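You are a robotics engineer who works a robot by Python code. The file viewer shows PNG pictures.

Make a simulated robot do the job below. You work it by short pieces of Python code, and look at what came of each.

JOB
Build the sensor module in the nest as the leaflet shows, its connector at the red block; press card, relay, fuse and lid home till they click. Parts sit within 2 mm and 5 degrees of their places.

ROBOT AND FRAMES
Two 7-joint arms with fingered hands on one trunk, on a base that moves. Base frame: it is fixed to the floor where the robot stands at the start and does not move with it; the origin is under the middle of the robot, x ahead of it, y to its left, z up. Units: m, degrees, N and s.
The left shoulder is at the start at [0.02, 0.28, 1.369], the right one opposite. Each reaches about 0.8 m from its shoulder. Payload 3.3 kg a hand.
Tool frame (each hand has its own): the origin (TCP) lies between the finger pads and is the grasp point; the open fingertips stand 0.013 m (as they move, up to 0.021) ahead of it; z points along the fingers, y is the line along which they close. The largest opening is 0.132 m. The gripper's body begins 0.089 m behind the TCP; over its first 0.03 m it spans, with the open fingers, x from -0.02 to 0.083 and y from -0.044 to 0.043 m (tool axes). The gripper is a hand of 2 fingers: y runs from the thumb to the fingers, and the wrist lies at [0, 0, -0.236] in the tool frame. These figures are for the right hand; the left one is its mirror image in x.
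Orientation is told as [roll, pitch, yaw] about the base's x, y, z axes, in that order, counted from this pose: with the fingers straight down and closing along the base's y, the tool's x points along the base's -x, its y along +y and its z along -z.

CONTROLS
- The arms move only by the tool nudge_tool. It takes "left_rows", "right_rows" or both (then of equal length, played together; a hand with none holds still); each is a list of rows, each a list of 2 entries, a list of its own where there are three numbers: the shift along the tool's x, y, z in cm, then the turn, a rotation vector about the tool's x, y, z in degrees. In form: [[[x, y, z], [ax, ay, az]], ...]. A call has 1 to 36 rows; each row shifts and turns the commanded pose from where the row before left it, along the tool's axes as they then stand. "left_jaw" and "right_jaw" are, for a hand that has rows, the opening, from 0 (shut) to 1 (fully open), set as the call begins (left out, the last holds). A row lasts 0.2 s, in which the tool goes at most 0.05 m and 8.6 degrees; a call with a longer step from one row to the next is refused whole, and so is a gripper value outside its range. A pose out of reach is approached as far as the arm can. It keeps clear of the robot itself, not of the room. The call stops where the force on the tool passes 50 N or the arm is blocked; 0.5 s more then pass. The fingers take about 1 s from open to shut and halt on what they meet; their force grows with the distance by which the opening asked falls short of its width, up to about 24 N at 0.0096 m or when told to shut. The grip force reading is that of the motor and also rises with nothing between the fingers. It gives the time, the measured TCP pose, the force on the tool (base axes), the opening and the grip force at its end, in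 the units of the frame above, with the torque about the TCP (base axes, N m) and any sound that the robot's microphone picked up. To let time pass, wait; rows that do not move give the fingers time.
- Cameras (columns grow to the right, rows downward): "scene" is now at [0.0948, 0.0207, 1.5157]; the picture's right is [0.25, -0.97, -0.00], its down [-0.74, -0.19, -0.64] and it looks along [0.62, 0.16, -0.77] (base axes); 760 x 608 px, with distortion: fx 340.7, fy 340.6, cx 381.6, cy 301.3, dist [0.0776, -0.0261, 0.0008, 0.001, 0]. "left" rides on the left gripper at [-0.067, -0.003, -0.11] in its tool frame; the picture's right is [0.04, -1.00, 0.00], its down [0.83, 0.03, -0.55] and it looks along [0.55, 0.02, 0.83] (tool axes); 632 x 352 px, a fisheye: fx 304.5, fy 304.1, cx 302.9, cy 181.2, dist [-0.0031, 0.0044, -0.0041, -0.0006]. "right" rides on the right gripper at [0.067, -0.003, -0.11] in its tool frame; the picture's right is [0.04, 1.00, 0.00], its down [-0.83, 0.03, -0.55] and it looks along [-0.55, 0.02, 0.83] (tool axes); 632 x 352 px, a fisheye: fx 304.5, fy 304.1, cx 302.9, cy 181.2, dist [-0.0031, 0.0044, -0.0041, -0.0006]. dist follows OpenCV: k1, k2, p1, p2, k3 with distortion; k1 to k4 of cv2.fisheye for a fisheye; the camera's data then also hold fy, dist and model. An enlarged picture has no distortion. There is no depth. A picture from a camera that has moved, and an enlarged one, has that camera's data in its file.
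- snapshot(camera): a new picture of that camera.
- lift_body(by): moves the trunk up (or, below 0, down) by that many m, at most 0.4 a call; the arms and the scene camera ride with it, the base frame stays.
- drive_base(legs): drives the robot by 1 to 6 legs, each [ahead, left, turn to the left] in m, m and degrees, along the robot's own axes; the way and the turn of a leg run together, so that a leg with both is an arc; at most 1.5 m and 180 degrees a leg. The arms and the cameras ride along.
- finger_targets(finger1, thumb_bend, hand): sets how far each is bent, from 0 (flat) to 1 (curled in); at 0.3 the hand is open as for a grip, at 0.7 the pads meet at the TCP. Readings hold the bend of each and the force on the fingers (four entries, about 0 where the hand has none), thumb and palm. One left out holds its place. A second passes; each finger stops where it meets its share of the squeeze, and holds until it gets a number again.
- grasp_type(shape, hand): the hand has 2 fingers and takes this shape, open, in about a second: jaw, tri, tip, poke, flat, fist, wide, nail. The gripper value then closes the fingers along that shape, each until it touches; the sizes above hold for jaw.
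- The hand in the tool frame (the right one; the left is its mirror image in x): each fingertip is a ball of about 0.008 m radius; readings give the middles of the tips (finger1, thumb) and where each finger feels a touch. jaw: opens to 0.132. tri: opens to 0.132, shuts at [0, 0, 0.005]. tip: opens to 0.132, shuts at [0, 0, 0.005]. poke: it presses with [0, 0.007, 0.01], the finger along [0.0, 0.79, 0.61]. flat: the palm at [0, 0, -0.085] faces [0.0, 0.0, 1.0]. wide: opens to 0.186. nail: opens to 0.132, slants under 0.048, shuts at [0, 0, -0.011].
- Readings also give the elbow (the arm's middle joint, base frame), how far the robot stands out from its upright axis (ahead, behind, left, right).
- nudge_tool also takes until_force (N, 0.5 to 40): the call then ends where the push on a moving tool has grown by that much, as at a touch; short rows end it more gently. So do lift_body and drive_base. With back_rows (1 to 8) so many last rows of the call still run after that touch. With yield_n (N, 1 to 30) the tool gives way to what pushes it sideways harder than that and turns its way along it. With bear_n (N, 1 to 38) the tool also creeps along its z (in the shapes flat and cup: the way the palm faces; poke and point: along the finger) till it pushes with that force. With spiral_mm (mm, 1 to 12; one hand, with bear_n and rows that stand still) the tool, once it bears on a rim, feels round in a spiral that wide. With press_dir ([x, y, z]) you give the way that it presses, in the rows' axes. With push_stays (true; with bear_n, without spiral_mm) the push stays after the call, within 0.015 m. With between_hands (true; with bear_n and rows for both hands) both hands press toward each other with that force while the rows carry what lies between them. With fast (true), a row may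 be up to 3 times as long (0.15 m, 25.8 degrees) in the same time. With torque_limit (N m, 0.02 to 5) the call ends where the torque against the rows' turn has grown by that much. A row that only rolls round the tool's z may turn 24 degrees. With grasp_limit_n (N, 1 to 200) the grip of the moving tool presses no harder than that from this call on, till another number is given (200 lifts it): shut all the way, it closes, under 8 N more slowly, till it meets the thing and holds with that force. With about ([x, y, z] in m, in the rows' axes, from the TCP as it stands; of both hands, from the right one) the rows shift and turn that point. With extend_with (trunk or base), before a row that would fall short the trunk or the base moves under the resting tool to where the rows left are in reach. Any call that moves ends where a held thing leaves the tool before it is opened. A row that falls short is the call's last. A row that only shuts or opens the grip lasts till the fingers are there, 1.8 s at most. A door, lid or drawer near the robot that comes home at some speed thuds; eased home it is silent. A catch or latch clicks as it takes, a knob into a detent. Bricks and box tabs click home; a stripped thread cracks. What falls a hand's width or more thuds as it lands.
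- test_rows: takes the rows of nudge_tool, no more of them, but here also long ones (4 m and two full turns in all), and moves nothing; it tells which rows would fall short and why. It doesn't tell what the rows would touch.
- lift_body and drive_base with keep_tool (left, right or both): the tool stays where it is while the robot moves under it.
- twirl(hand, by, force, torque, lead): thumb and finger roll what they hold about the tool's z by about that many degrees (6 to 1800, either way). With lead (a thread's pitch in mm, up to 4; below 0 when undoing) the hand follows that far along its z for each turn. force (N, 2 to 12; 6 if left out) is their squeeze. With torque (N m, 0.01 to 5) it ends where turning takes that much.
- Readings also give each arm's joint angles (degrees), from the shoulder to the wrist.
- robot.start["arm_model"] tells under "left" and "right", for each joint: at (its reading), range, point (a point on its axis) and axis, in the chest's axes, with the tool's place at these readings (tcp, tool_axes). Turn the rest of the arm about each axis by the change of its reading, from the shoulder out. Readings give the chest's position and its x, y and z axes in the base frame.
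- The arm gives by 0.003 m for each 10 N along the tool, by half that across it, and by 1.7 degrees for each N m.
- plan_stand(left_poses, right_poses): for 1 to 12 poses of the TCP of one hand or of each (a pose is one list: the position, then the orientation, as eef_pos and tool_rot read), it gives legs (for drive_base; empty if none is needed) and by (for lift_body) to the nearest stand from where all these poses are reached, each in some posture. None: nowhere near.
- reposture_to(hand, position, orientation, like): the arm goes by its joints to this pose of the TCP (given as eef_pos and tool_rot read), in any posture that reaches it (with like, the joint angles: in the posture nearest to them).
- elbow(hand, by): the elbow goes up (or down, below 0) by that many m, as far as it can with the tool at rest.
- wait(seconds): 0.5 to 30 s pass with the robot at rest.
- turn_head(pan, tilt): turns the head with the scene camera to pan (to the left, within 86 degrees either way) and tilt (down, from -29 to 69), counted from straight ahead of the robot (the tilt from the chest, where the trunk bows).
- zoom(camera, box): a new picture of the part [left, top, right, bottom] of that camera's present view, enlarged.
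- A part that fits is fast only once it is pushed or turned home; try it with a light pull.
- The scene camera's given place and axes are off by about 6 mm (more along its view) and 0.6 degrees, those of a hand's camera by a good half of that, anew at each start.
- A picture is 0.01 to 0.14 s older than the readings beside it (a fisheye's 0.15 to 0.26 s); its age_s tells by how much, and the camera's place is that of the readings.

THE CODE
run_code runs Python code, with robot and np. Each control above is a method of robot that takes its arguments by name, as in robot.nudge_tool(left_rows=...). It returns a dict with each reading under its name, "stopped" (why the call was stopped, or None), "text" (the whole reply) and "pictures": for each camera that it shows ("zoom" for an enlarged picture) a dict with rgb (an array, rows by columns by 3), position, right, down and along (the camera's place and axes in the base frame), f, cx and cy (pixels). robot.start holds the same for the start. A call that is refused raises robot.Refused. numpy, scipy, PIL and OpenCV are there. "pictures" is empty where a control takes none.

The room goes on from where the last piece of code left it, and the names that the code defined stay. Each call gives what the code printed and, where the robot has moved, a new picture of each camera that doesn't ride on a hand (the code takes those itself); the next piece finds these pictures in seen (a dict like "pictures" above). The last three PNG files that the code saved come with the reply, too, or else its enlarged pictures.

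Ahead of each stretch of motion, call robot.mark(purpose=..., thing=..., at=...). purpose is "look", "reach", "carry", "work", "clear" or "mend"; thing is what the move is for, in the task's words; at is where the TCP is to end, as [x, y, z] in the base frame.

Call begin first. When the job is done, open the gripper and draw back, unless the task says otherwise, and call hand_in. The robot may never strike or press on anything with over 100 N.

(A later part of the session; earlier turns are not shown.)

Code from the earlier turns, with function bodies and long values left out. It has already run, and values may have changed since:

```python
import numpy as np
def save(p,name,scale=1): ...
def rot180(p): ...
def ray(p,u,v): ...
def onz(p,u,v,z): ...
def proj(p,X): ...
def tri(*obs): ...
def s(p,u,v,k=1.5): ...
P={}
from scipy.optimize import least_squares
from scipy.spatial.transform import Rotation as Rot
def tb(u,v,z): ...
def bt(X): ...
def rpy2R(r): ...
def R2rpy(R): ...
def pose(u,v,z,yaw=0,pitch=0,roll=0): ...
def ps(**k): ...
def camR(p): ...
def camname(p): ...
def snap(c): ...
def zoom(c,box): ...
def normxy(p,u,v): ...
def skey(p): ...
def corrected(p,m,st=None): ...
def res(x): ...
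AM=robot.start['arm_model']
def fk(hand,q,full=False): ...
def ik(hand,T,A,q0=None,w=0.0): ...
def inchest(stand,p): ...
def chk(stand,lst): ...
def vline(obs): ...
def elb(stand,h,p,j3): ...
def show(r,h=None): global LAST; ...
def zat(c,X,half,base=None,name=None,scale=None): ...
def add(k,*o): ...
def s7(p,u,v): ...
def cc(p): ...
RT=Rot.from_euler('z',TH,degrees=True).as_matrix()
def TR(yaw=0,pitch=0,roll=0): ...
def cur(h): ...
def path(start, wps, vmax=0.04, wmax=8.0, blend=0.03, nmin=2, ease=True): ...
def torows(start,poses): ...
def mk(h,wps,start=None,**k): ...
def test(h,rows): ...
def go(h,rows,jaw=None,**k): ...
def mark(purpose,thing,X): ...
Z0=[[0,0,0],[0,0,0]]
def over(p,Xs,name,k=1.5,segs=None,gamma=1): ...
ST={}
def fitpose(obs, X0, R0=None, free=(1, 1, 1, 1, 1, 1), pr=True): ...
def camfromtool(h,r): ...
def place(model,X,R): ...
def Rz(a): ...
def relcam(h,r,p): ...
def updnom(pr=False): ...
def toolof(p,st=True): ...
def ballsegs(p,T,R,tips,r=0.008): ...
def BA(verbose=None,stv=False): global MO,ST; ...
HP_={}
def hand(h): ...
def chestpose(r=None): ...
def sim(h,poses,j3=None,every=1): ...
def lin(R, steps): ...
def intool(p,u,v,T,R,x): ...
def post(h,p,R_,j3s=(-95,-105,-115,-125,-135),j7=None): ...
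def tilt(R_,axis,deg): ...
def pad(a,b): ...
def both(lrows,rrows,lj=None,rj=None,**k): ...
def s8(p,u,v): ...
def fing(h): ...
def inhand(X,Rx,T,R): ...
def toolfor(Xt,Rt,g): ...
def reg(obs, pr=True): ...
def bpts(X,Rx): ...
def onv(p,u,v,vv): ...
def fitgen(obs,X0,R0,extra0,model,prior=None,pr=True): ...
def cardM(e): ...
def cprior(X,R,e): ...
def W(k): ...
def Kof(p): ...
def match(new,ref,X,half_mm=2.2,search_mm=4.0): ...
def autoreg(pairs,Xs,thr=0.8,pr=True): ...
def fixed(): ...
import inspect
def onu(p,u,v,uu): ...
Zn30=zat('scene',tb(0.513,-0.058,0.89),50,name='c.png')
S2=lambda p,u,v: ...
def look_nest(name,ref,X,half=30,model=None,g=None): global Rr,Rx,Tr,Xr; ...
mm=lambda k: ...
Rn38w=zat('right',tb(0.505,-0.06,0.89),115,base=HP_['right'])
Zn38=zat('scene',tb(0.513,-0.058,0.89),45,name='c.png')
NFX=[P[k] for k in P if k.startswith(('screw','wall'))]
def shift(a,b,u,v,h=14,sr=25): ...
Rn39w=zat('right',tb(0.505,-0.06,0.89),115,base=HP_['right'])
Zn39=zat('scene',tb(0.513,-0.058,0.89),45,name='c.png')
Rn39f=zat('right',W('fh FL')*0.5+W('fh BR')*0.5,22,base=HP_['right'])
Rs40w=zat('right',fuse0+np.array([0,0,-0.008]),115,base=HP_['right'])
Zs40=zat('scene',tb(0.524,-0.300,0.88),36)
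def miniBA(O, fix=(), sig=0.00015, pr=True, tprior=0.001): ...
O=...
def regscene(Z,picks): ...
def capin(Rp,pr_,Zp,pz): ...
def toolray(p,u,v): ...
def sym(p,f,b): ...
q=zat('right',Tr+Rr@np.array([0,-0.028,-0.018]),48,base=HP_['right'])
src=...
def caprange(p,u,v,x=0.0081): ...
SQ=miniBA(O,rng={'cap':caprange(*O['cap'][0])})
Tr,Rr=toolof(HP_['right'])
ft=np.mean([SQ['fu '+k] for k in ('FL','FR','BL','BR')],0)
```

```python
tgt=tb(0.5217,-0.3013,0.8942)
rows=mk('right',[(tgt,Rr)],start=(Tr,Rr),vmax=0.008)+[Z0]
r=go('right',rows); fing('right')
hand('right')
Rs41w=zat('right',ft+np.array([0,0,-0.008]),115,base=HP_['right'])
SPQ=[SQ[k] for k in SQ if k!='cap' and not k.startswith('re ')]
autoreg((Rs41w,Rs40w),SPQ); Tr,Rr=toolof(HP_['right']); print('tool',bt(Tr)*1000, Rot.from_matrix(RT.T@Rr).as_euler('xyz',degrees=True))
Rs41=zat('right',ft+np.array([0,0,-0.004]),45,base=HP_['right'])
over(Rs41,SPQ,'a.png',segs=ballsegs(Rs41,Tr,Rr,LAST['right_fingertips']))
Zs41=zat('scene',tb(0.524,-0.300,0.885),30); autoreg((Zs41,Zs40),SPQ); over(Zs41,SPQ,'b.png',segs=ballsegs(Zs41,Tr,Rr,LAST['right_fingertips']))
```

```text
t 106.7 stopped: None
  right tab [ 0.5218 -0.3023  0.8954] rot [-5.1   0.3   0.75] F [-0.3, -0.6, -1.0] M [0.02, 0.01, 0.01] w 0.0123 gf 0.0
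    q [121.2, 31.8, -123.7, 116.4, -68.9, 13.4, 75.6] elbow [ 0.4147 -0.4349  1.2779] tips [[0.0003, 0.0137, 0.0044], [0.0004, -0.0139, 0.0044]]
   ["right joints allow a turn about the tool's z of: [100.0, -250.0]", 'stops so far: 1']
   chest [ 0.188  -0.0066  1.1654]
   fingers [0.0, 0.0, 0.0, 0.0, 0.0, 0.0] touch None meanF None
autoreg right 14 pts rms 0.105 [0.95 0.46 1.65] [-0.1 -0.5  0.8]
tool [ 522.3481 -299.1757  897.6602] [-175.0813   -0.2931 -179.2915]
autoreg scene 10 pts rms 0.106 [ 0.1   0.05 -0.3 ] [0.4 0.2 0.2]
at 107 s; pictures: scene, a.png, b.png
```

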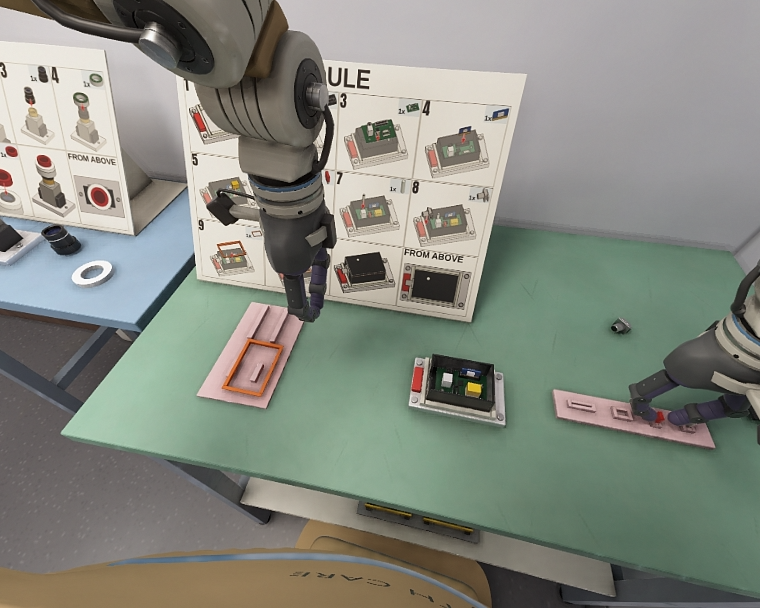

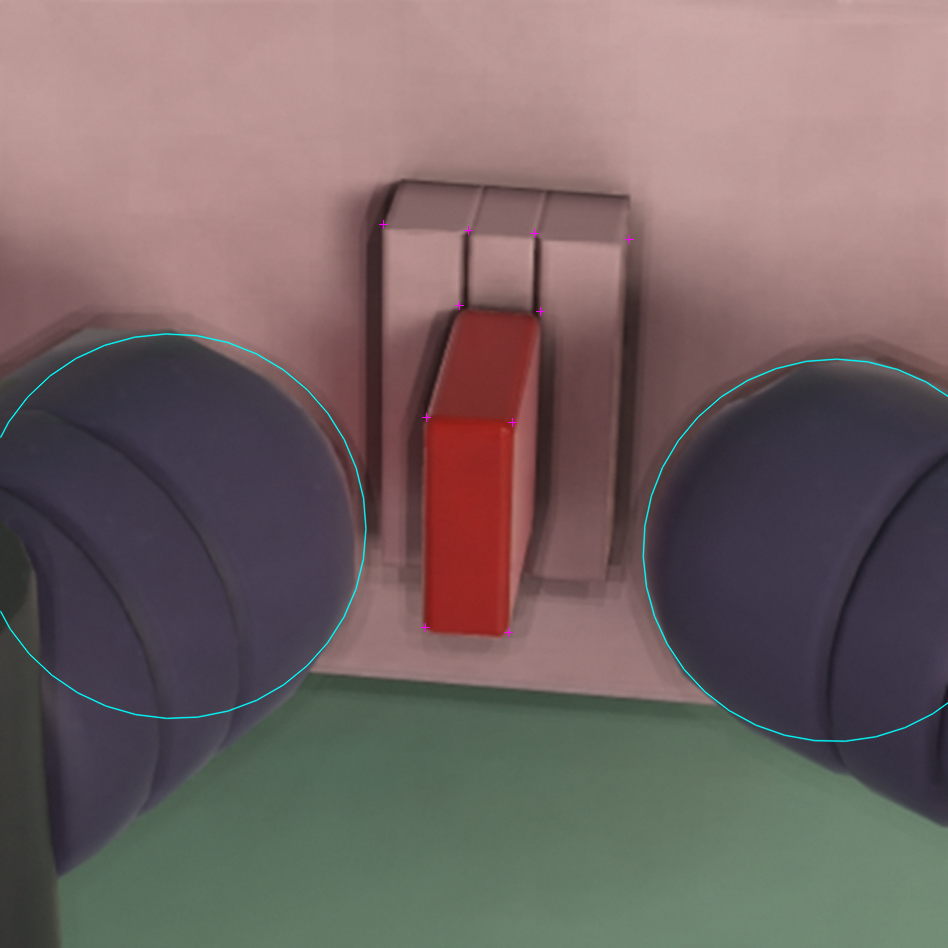

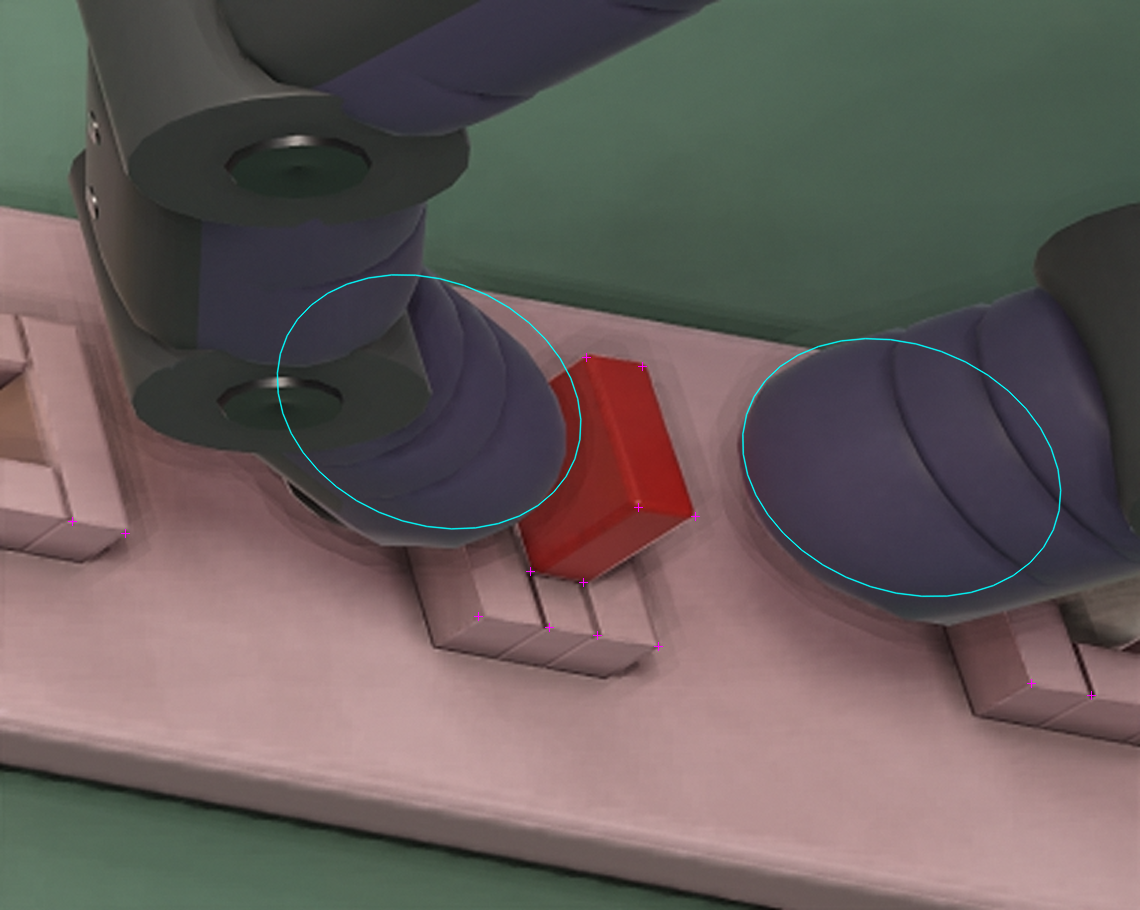

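```python
r=robot.wait(seconds=0.5); show(r,'right')
hand('right')
Rs42w=zat('right',ft+np.array([0,0,-0.008]),115,base=HP_['right'])
autoreg((Rs42w,Rs40w),SPQ); Tr,Rr=toolof(HP_['right']); print('tool',bt(Tr)*1000, Rot.from_matrix(RT.T@Rr).as_euler('xyz',degrees=True))
Rs42=zat('right',ft+np.array([0,0,-0.004]),45,base=HP_['right'])
over(Rs42,SPQ,'a.png',segs=ballsegs(Rs42,Tr,Rr,LAST['right_fingertips']))
def capX(p,u,v,x=0.0081):
    o,d=toolray(p,u,v); return o+d*(x-o[0])/d[0]
cap_t=capX(*S2(Rs40w,984,786)); print(cap_t*1000)
Zs42=zat('scene',tb(0.524,-0.300,0.885),30); autoreg((Zs42,Zs40),SPQ); over(Zs42,SPQ+[Tr+Rr@cap_t],'b.png',segs=ballsegs(Zs42,Tr,Rr,LAST['right_fingertips']))
```

```text
t 107.2 stopped: None
  right tab [ 0.5219 -0.3023  0.8956] rot [-5.1   0.2   0.75] F [0.3, -0.4, -0.2] M [0.03, 0.01, 0.01] w 0.0123 gf 0.0
    q [121.2, 31.8, -123.6, 116.5, -68.9, 13.4, 75.6] elbow [ 0.4147 -0.4349  1.2779] tips [[0.0003, 0.0137, 0.0044], [0.0004, -0.0139, 0.0044]]
   ['stops so far: 1']
   chest [ 0.1879 -0.0066  1.1654]
autoreg right 14 pts rms 0.139 [ 0.67  0.74 -0.84] [-0.3 -0.1  0.7]
tool [ 522.2619 -298.7861  895.2943] [-175.1042   -0.2642 -179.2827]
[  8.1     30.0373 -10.2149]
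autoreg scene 10 pts rms 0.095 [ 0.07  0.01 -0.31] [0.3 0.2 0.2]
at 107 s; pictures: scene, a.png, b.png
```

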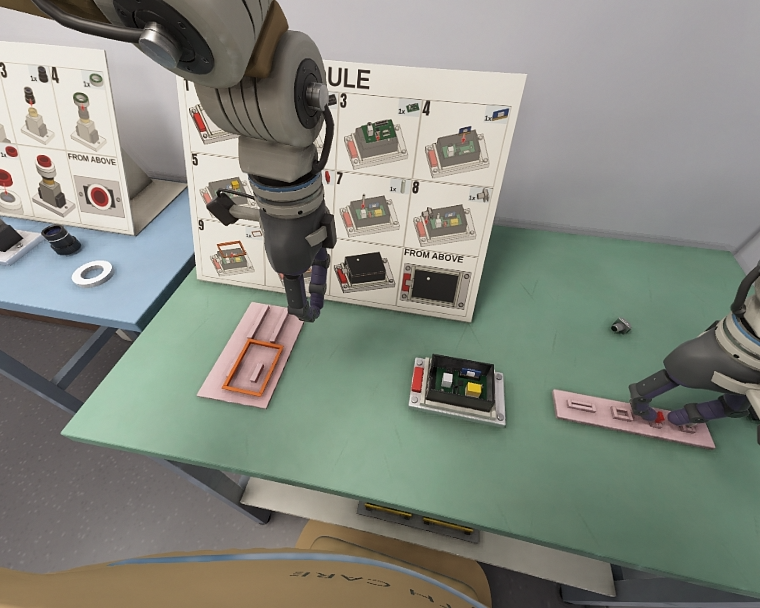

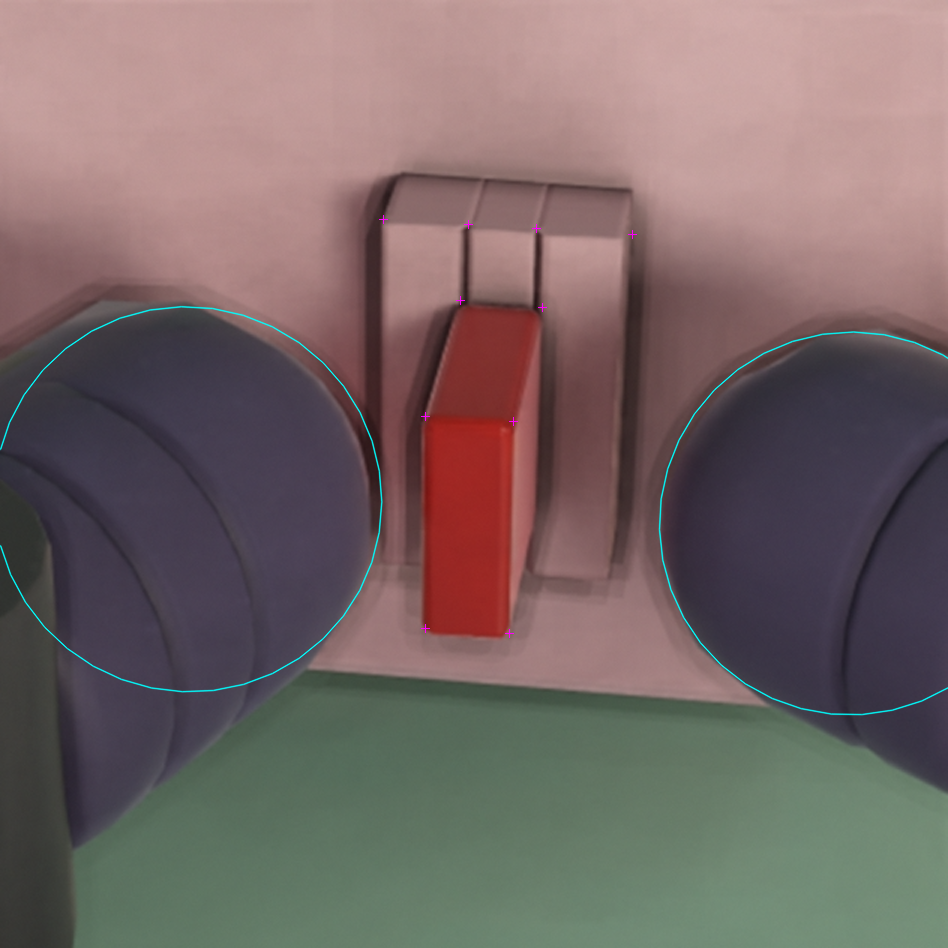

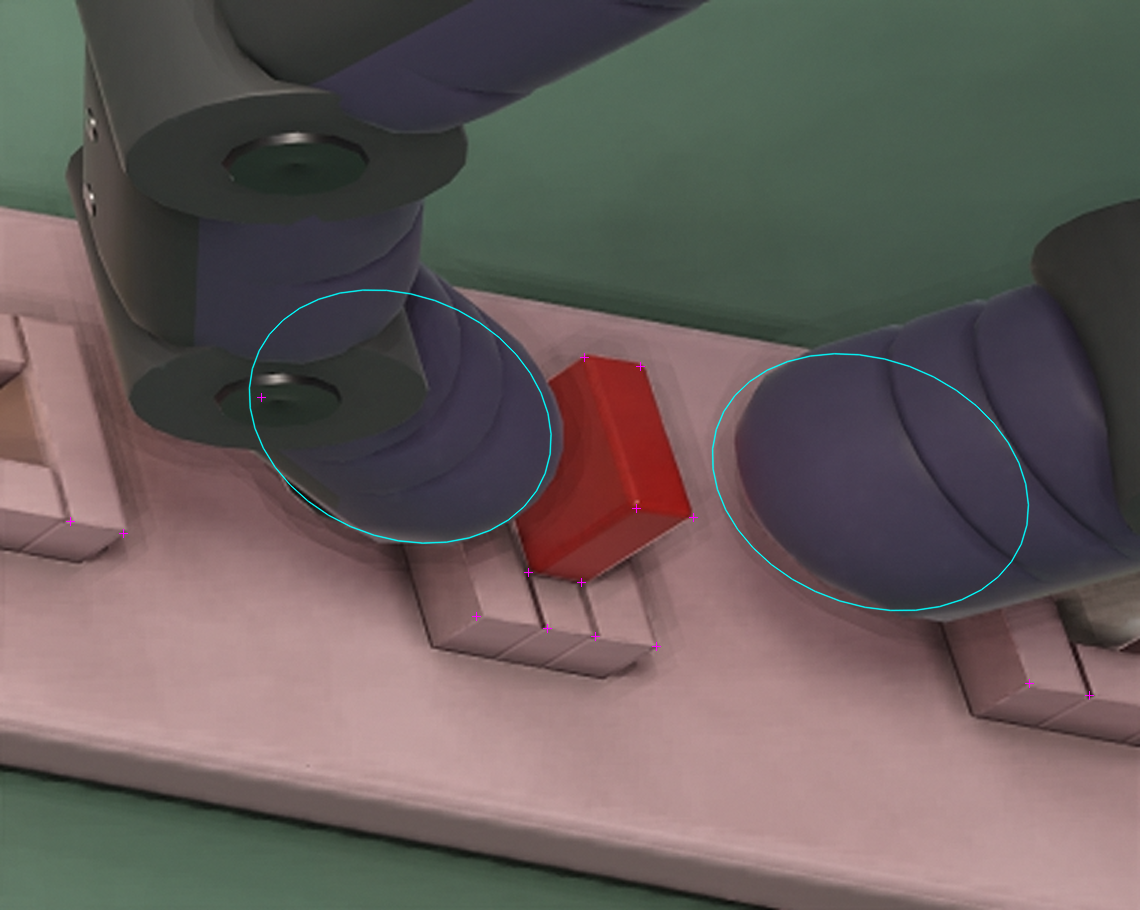

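```python
O2={k:list(v) for k,v in O.items() if k!='cap'}
for k in O2:
    m=match(Rs42w,Rs40w,SQ[k],search_mm=1.0) if not k.startswith('re ') else None
    if m and m[2]>0.8: O2[k].append((Rs42w,m[0],m[1]))
    m=match(Zs42,Zs40,SQ[k],search_mm=1.0) if not k.startswith('re ') else None
    if m and m[2]>0.8: O2[k].append((Zs42,m[0],m[1]))
uv=proj(cc(Rs42w),Tr+Rr@cap_t)[0]
O2['cap']=[(Rs42w,*uv),s(Zs42,279,399)]
SQ=miniBA(O2,rng={'cap':caprange(*O2['cap'][0])},tprior=0.0015)
Tr,Rr=toolof(HP_['right']); print('tool',bt(Tr)*1000, Rot.from_matrix(RT.T@Rr).as_euler('xyz',degrees=True))
ft=np.mean([SQ['fu '+k] for k in ('FL','FR','BL','BR')],0); print('fuse top',bt(ft)*1000,'rel',bt(ft-Tr)*1000)
SPQ=[SQ[k] for k in SQ if k!='cap' and not k.startswith('re ')]
```

```text
rh FR [ 517.96 -275.52  873.64] [0.15 0.08 0.31 0.24 0.22 0.06 0.08]
rh FL [ 517.47 -254.44  874.36] [0.1  0.06 0.03 0.23 0.09]
rh sR [ 517.47 -271.45  874.78] [0.04 0.05 0.08 0.09 0.02 0.02]
rh sL [ 517.24 -258.33  874.9 ] [0.06 0.06 0.09 0.09 0.12 0.01]
fh FL [ 515.95 -296.79  874.89] [0.34 0.22 0.25 0.22 0.19 0.16]
fh sL [ 516.06 -301.1   875.06] [0.31 0.19 0.3  0.22 0.02 0.03]
fh sR [ 516.25 -304.19  874.87] [0.03 0.09 0.09 0.03 0.05]
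fh FR [ 516.42 -308.1   874.74] [0.03 0.1  0.1  0.02 0.05]
ph FL [ 518.28 -331.3   875.58] [0.13 0.08 0.12 0.15 0.06]
ph sL [ 518.66 -335.49  874.92] [0.08 0.05 0.21 0.03 0.06]
ph FR [ 518.47 -344.66  875.39] [0.1  0.07 0.08]
fu FL [ 519.59 -300.68  887.16] [0.07 0.26 0.1 ]
fu FR [ 519.89 -304.46  886.81] [0.08 0.15 0.14 0.04]
fu BL [ 530.25 -300.5   886.93] [0.02 0.06]
fu BR [ 530.63 -304.34  886.51] [0.02 0.02 0.02]
fu FLb [ 519.79 -300.63  875.49] [0.03 0.18 0.19 0.08 0.04]
fu FRb [ 520.23 -304.52  874.62] [0.03 0.13 0.18 0.09 0.05]
pipe [ 525.49 -338.65  890.03] [0.   0.01]
re FL [ 519.12 -256.43  887.33] [0.05 0.06 0.19]
re FR [ 519.49 -273.44  887.02] [0.03 0.03 0.04]
cap [ 513.67 -268.66  903.14] [0.01 0.03]
right [-0.77 -0.62  1.07] [-0.1  0.   0.1]
right [-0.18  0.22  0.97] [ 0.   0.  -0.1]
right [ 0.48 -0.82 -0.18] [ 0.1  0.1 -0.8]
scene [-0.02  0.3  -0.5 ] [0.2 0.1 0.3]
scene [-0.08  0.33 -0.37] [0.3 0.1 0.1]
right [ 0.54  0.18 -0.65] [-0.3 -0.1  0.6]
scene [ 0.03  0.42 -0.34] [ 0.3  0.2 -0. ]
tool [ 522.1291 -299.3531  895.4844] [-175.1007   -0.2653 -179.2858]
fuse top [ 525.0881 -302.4929  886.8514] rel [ 2.959  -3.1399 -8.633 ]
at 107 s; pictures: none, as the robot has not moved
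```

```python
r=go('right',lin(Rr,[[0.2,-1.4,-1.3],[0.15,-1.3,-1.3]])+[Z0,Z0,Z0]); fing('right')
def look_strip(ref,X,name='a.png'):
    global Tr,Rr
    hand('right')
    w=zat('right',X+np.array([0,0,-0.008]),115,base=HP_['right'])
    autoreg((w,ref),SPQ); Tr,Rr=toolof(HP_['right']); print('tool',bt(Tr)*1000, Rot.from_matrix(RT.T@Rr).as_euler('xyz',degrees=True),'rel',bt(X-Tr)*1000)
    q=zat('right',X+np.array([0,0,-0.004]),40,base=HP_['right'])
    over(q,SPQ,name,segs=ballsegs(q,Tr,Rr,LAST['right_fingertips'])); return w,q
Rs43w,Rs43=look_strip(Rs42w,ft)
Zs43=zat('scene',tb(0.524,-0.300,0.885),30); autoreg((Zs43,Zs42),SPQ); over(Zs43,SPQ+[Tr+Rr@cap_t],'b.png',segs=ballsegs(Zs43,Tr,Rr,LAST['right_fingertips']))
```

```text
t 108.3 stopped: None
  right tab [ 0.5217 -0.304   0.8925] rot [-5.1   0.2   0.75] F [-0.3, 0.4, -0.2] M [0.01, 0.02, 0.01] w 0.0123 gf 0.0
    q [120.9, 32.3, -124.0, 116.4, -68.8, 12.8, 75.0] elbow [ 0.4141 -0.4347  1.2768] tips [[0.0003, 0.0137, 0.0044], [0.0004, -0.0139, 0.0044]]
   ["right joints allow a turn about the tool's z of: [100.0, -250.0]", 'stops so far: 1']
   chest [ 0.1879 -0.0066  1.1654]
   fingers [0.0, 0.1, 0.1, 0.0, 0.1, 0.0] touch None meanF [0.3, 0.04, 0.1]
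autoreg right 17 pts rms 0.092 [ 0.14  0.23 -0.07] [-0.1 -0.2  0.6]
tool [ 522.3179 -302.6091  892.7763] [-174.943    -0.1903 -179.3156] rel [ 2.7702  0.1162 -5.9248]
autoreg scene 12 pts rms 0.091 [ 0.02  0.36 -0.27] [0.5 0.3 0.1]
at 108 s; pictures: scene, a.png, b.png
```

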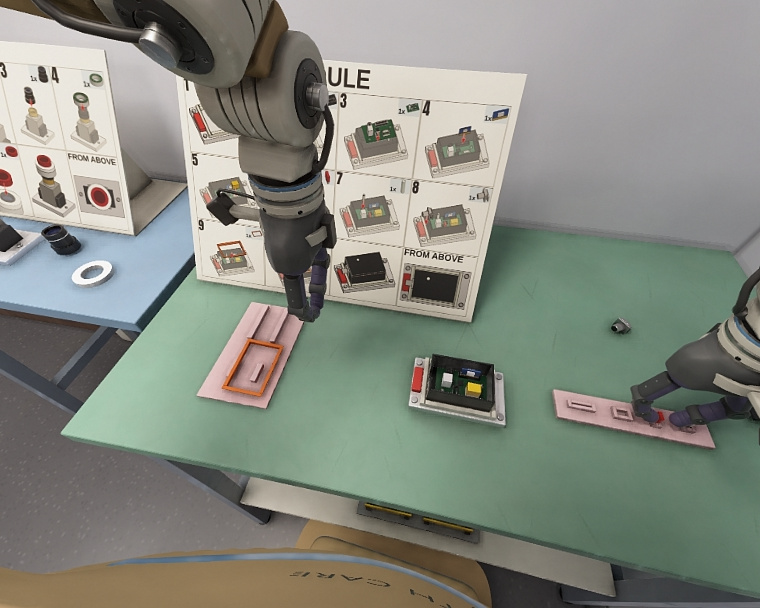

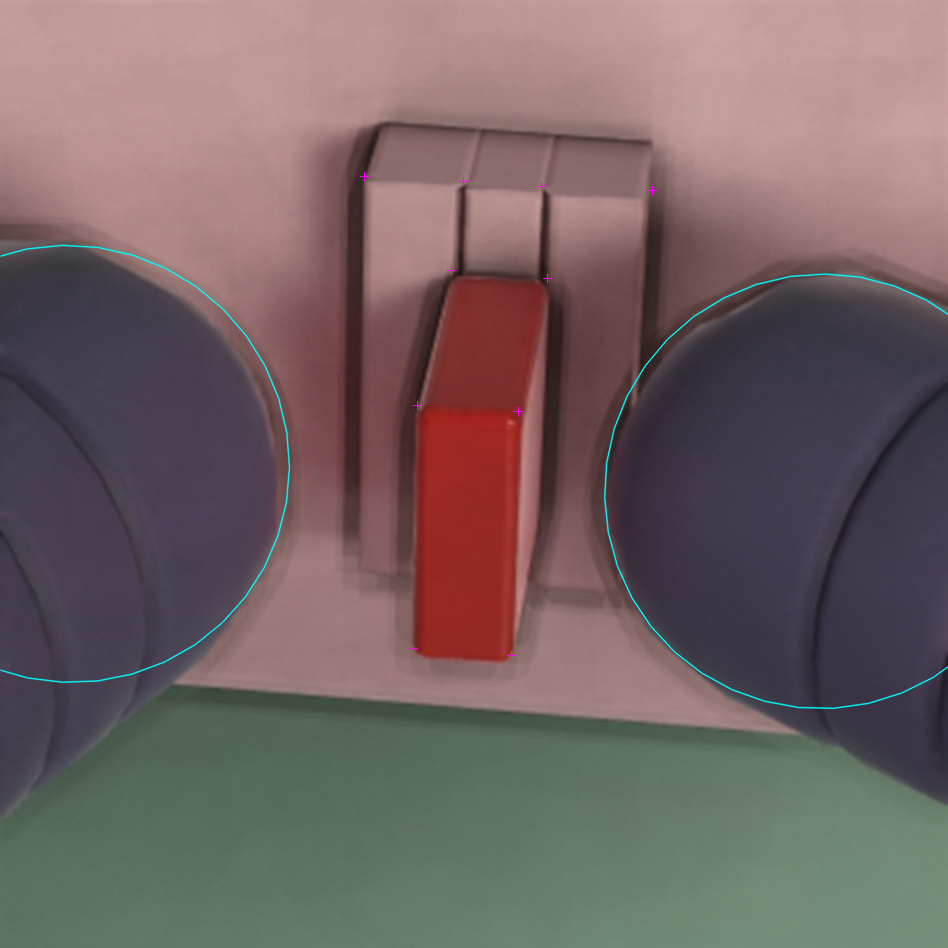

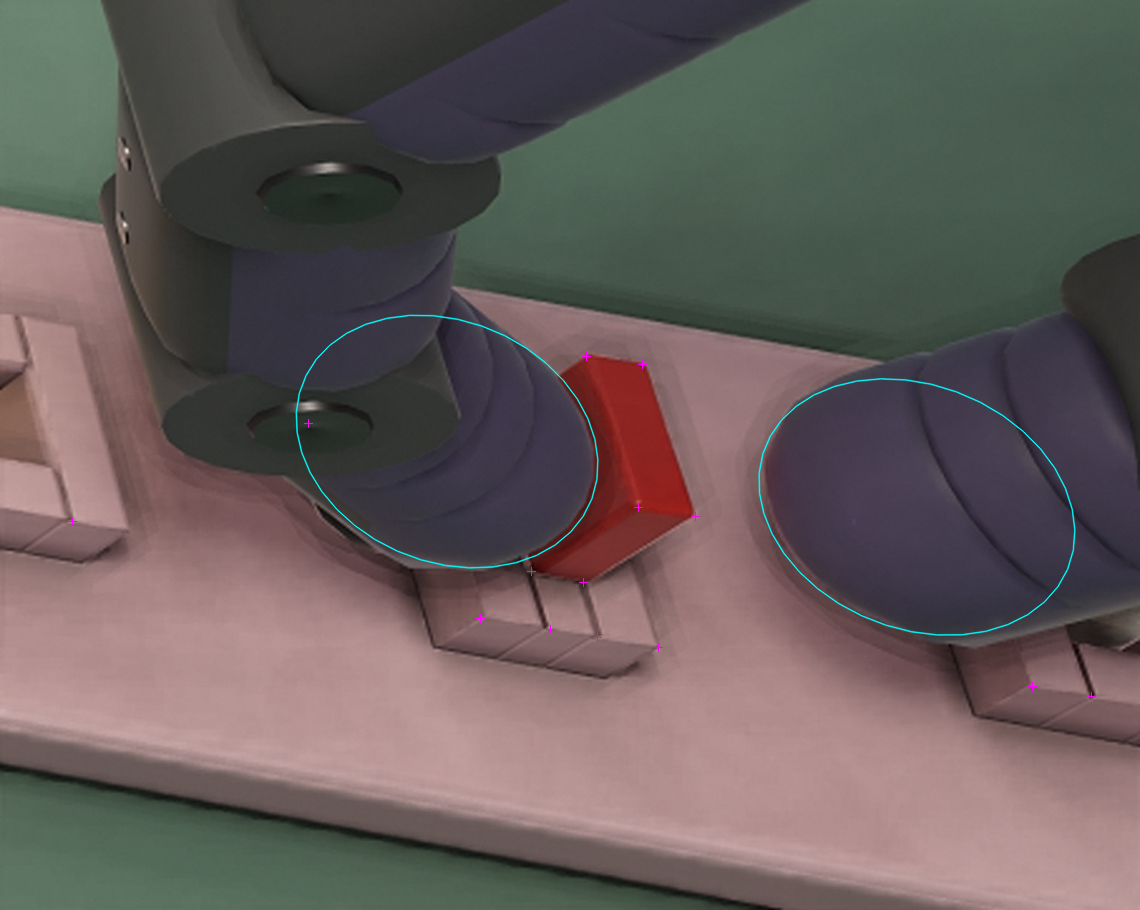

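```python
r=go('right',[Z0,Z0],jaw=0,grasp_limit_n=4); fing('right')
Rs44w,Rs44=look_strip(Rs43w,ft)
Zs44=zat('scene',tb(0.524,-0.300,0.885),30); autoreg((Zs44,Zs42),SPQ); over(Zs44,SPQ,'b.png',segs=ballsegs(Zs44,Tr,Rr,LAST['right_fingertips']))
```

```text
t 109.6 stopped: None
  right tab [ 0.5217 -0.3039  0.8926] rot [-5.1   0.2   0.75] F [0.6, -0.3, 0.1] M [0.0, -0.01, 0.0] w 0.0 gf 4.5
    q [120.9, 32.3, -124.0, 116.4, -68.8, 12.9, 75.0] elbow [ 0.4141 -0.4347  1.2768] tips [[0.0004, 0.008, 0.0053], [-0.0001, -0.0078, 0.0048]]
   ["right joints allow a turn about the tool's z of: [100.0, -250.0]", 'stops so far: 1']
   chest [ 0.1879 -0.0066  1.1654]
   fingers [4.2, 0.0, 0.1, 0.1, 4.4, 0.0] touch [[-0.0005, 0.0026, 0.0059], [-0.0007, -0.0014, 0.0055]] meanF [-0.17, 0.09, 0.36]
autoreg right 10 pts rms 0.103 [ 0.12  0.2  -0.16] [ 0.2  0.1 -0.2]
tool [ 522.3006 -302.5788  892.7692] [-174.9525   -0.2018 -179.3597] rel [ 2.7874  0.0859 -5.9178]
autoreg scene 6 pts rms 0.133 [ 0.05  0.26 -0.27] [0.4 0.3 0.3]
at 110 s; pictures: scene, a.png, b.png
```

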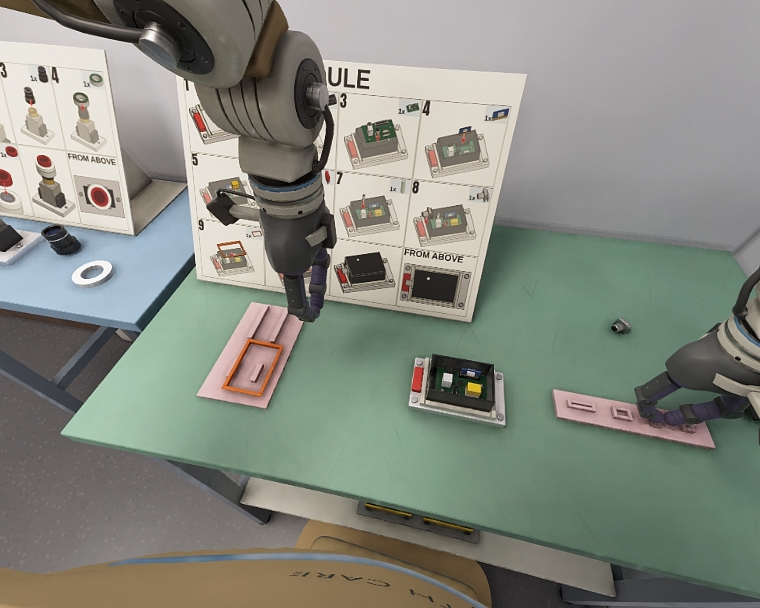

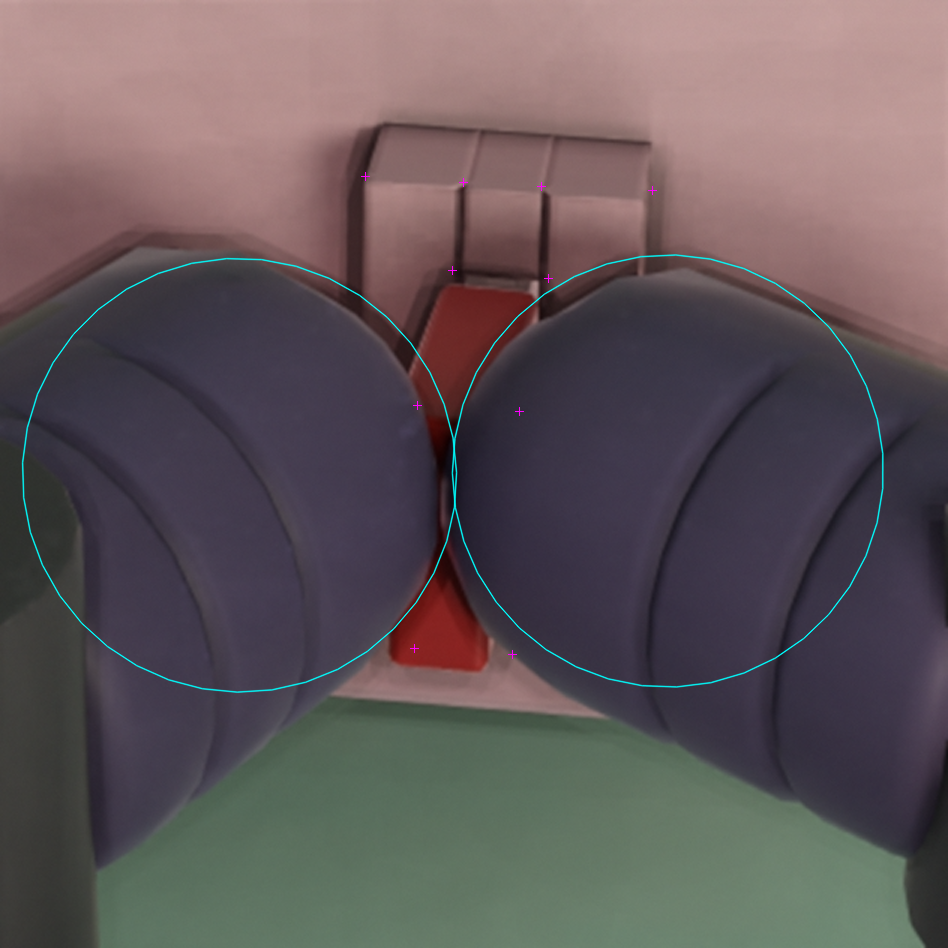

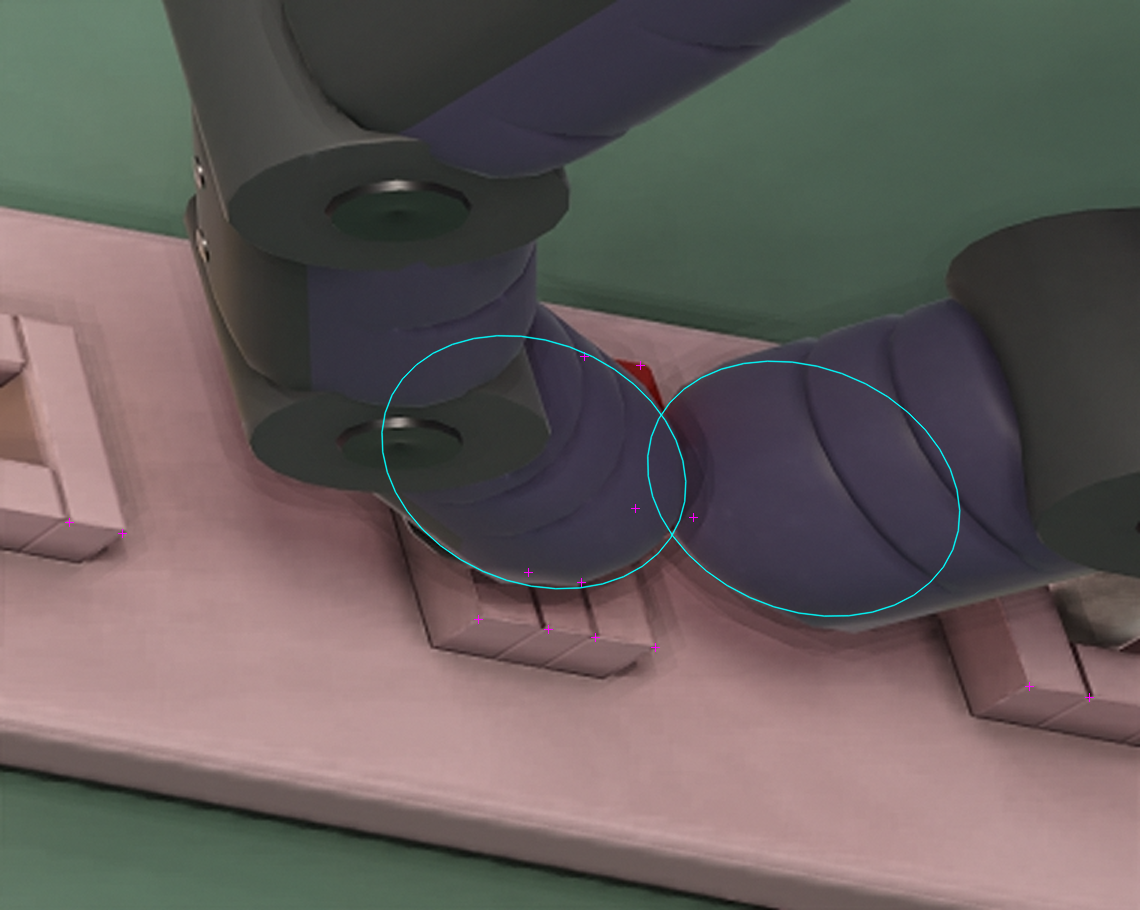

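```python
hcs=[onz(cc(Rn39f),*s(Rn39f,u,v)[1:],0.8889) for u,v in [(388,337),(570,341),(534,645),(360,640)]]
print([np.round(bt(x)*1000,2) for x in hcs]); fh=np.mean(hcs,0); print(bt(fh)*1000)
Rf0=tilt(Rot.from_euler('z',0.9,degrees=True).as_matrix()@RT,[1,0,0],2)
gf=inhand(tb(0.5253,-0.3028,0.869),Rf0,Tr,Rr); print(gf[0]*1000)
Rh=tilt(TR(0.8),[1,0,0],-9.5)
Th=fh+[0,0,0.010]-Rh@gf[0]; print(bt(Th)*1000)
wps=[(Tr+[0,0,0.020],Rr),(tb(0.517,-0.275,0.943),Rr),(Th+[0,0,0.022],Rh),(Th,Rh)]
rows=mk('right',wps,start=(Tr,Rr),vmax=0.026,blend=[0.011,0.018,0.012])+[Z0,Z0]
test('right',rows)
mark('carry','fuse',Th-[0,0,0.011])
r=go('right',rows); fing('right')
hand('right')
Rn45w=zat('right',tb(0.505,-0.06,0.89),115,base=HP_['right']); over(Rn45w,NFX,'a.png',k=2,gamma=0.8)
Rn45z=zat('right',fh+[0,0,0.010],32,base=HP_['right']); over(Rn45z,[],'b.png',gamma=0.7)
Ln45=zat('left',fh+[0,0,0.010],25,name='c.png')
```

```text
[array([495.87, -58.12, 888.9 ]), array([495.68, -50.69, 888.9 ]), array([509.54, -50.42, 888.9 ]), array([509.66, -57.92, 888.9 ])]
[502.6891 -54.2862 888.9   ]
[-3.0804  1.8366 23.6888]
[499.6347 -52.2301 922.5741]
test 19 rows: right hand would fall short: row 14 (row 14: the arm would meet the robot's body; short by 0.007 m and 0.0 degrees; the last pose is in reach with the trunk moved by -0.1 m; with extend_with the robot looks for a place from which the rows are in reach)
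right fingertips at the last pose, as now bent (base frame): [[0.482, 0.139, 0.916], [0.487, 0.124, 0.919]]
t 113.5 stopped: None
  right tab [ 0.4989 -0.0672  0.9445] rot [-9.2   0.2   0.75] F [0.2, 0.8, 0.5] M [0.0, -0.04, -0.03] w 0.0 gf 4.1
    q [126.3, -12.3, -110.4, 94.6, -69.3, 33.1, 100.0] elbow [ 0.4286 -0.2104  1.3138] tips [[0.0001, 0.0082, 0.006], [-0.0001, -0.0078, 0.0048]]
   ["right hand out of reach, approached as far as the arm can: row 14 (row 14: the arm would meet the robot's body; short by 0.005 m and 0.0 degrees)", "right joints allow a turn about the tool's z of: [70.0, -10.0]", 'stops so far: 1']
   chest [ 0.1893 -0.0046  1.1639]
   fingers [4.2, 0.1, 0.0, 0.0, 4.0, 0.1] touch [[-0.0004, 0.0028, 0.0059], [0.0001, -0.0016, 0.0067]] meanF None
at 114 s; pictures: scene, a.png, b.png, c.png
```

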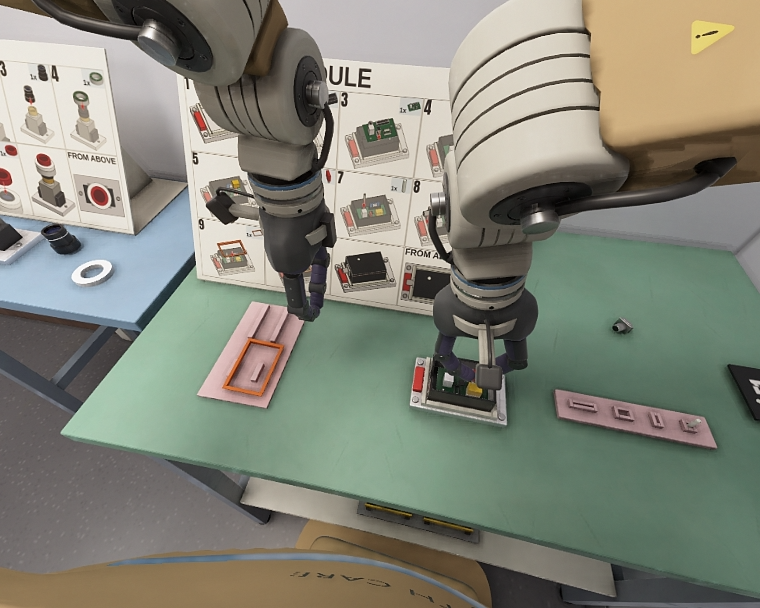

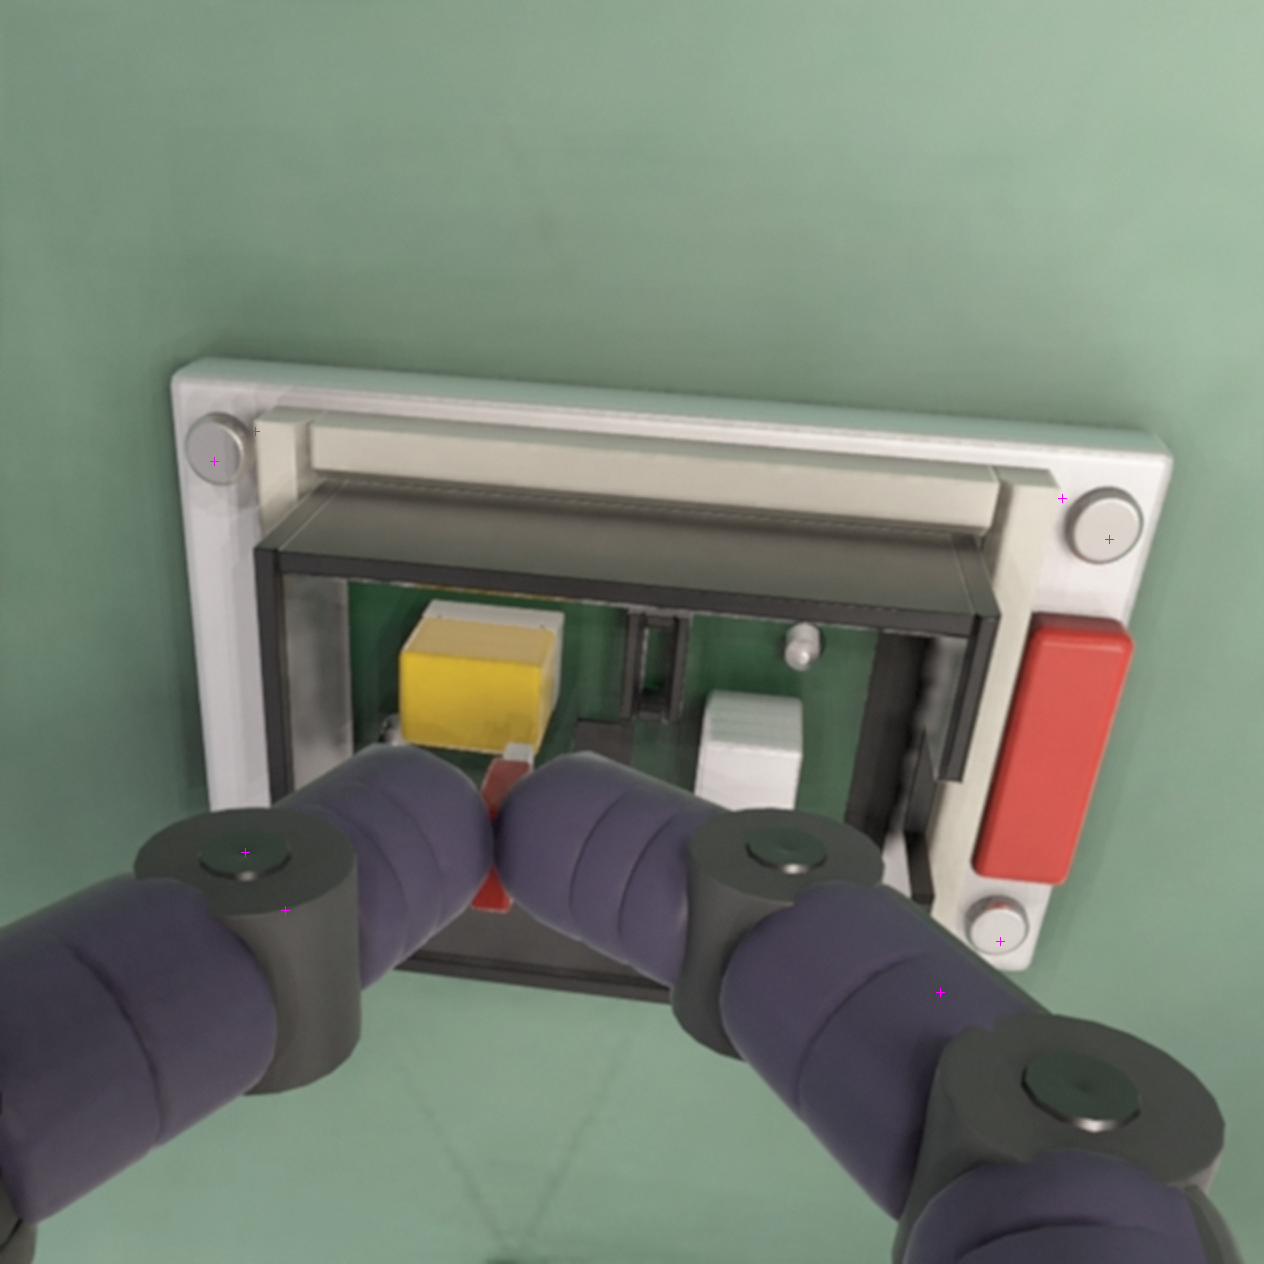

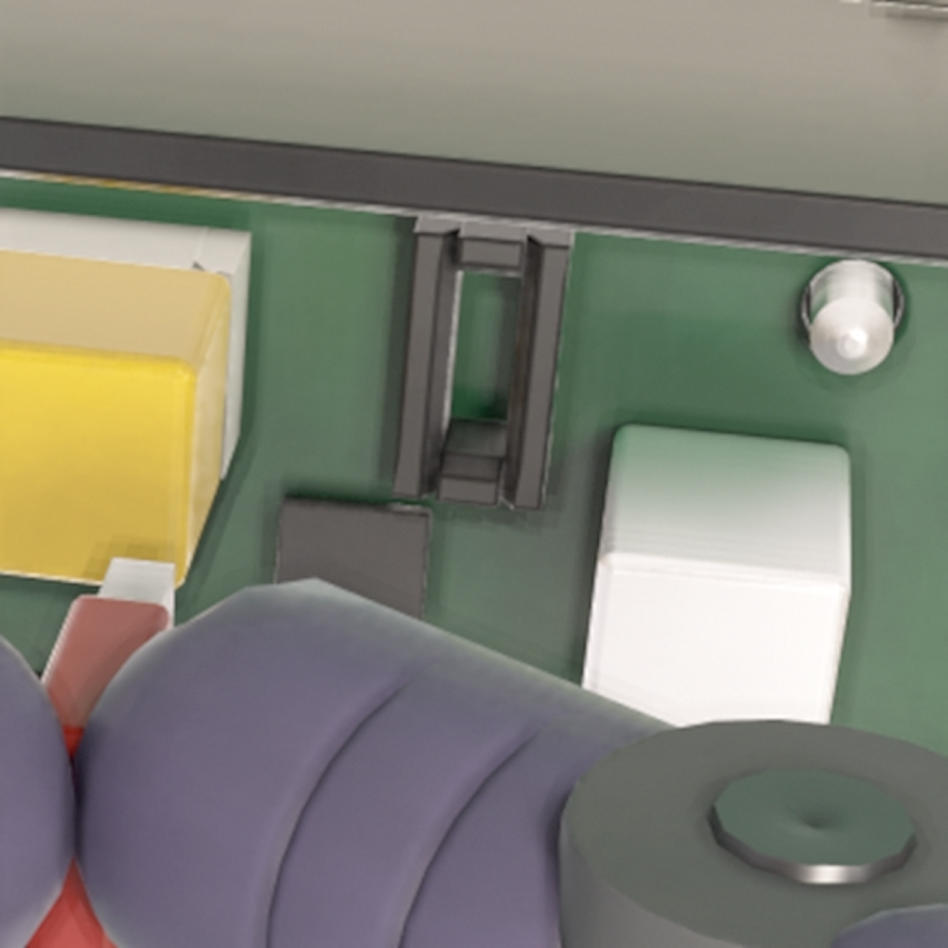

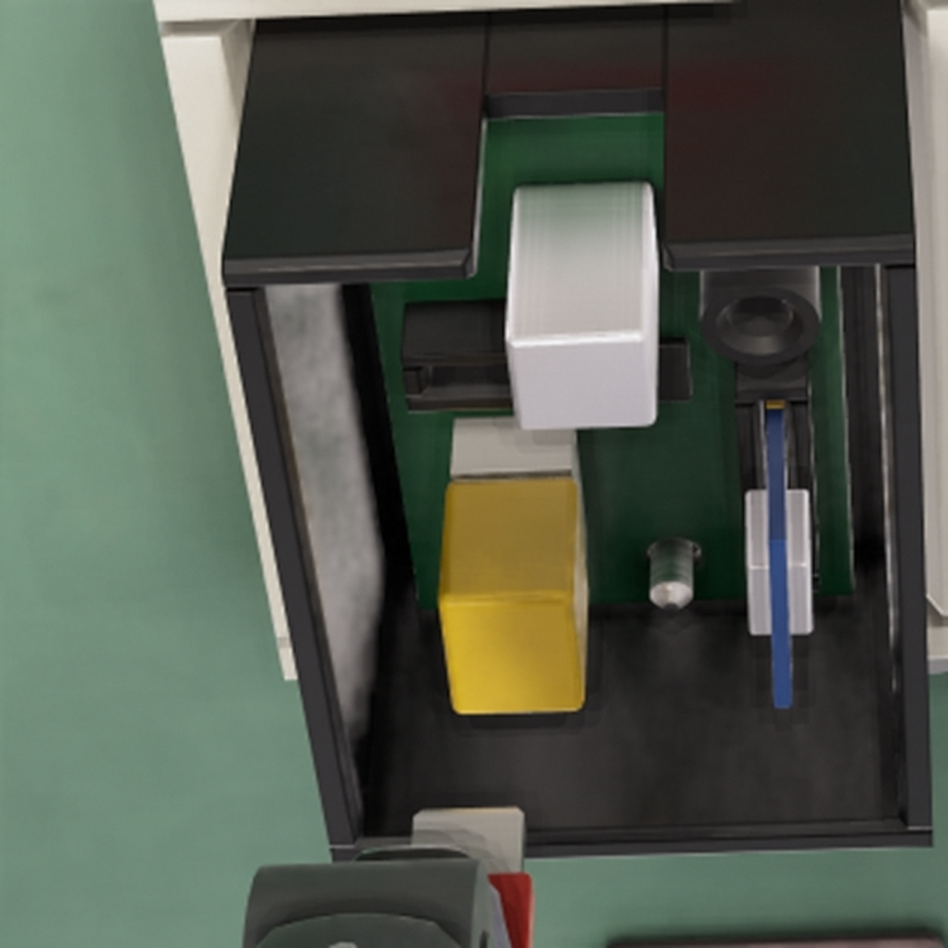

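```python
reg([('screwFR',*S2(Rn45w,213,451)),('screwFL',*S2(Rn45w,1107,529)),('screwBL',*S2(Rn45w,999,932)),('wallFR',*S2(Rn45w,255,422)),('wallFL',*S2(Rn45w,1060,488))])
Tr,Rr=toolof(HP_['right']); print('tool',bt(Tr)*1000, Rot.from_matrix(RT.T@Rr).as_euler('xyz',degrees=True))
for roll in (-9.5,-8.5,-7.5,-6.5,-5.5):
    Rh=tilt(TR(1.2),[1,0,0],roll); Th=fh+[0,0,0.010]-Rh@gf[0]
    rows=mk('right',[(Th,Rh),(Th-[0,0,0.012],Rh)],start=(Tr,Rr),vmax=0.006,wmax=2,blend=0.003)
    print(roll); test('right',rows)
print(AM['right']['range'])
```

```text
reg right [0.85 0.27 0.85] [ 0.3 -0.5  0.1] res [0.11 0.01 0.05 0.1  0.06]
tool [499.1693 -64.9915 946.7535] [-170.9536   -0.1617 -179.2875]
-9.5
test 10 rows: every row is in reach
right fingertips at the last pose, as now bent (base frame): [[0.482, 0.14, 0.9], [0.488, 0.125, 0.904]]
-8.5
test 10 rows: every row is in reach
right fingertips at the last pose, as now bent (base frame): [[0.482, 0.139, 0.9], [0.488, 0.125, 0.904]]
-7.5
test 10 rows: every row is in reach
right fingertips at the last pose, as now bent (base frame): [[0.482, 0.139, 0.901], [0.489, 0.125, 0.904]]
-6.5
test 10 rows: every row is in reach
right fingertips at the last pose, as now bent (base frame): [[0.483, 0.139, 0.901], [0.489, 0.124, 0.904]]
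-5.5
test 10 rows: every row is in reach
right fingertips at the last pose, as now bent (base frame): [[0.483, 0.139, 0.901], [0.489, 0.124, 0.903]]
[[-66.0, 170.0], [-23.0, 147.0], [-147.0, 147.0], [2.0, 144.0], [-84.0, 84.0], [-115.0, 115.0], [-172.0, 172.0]]
at 114 s; pictures: scene
```

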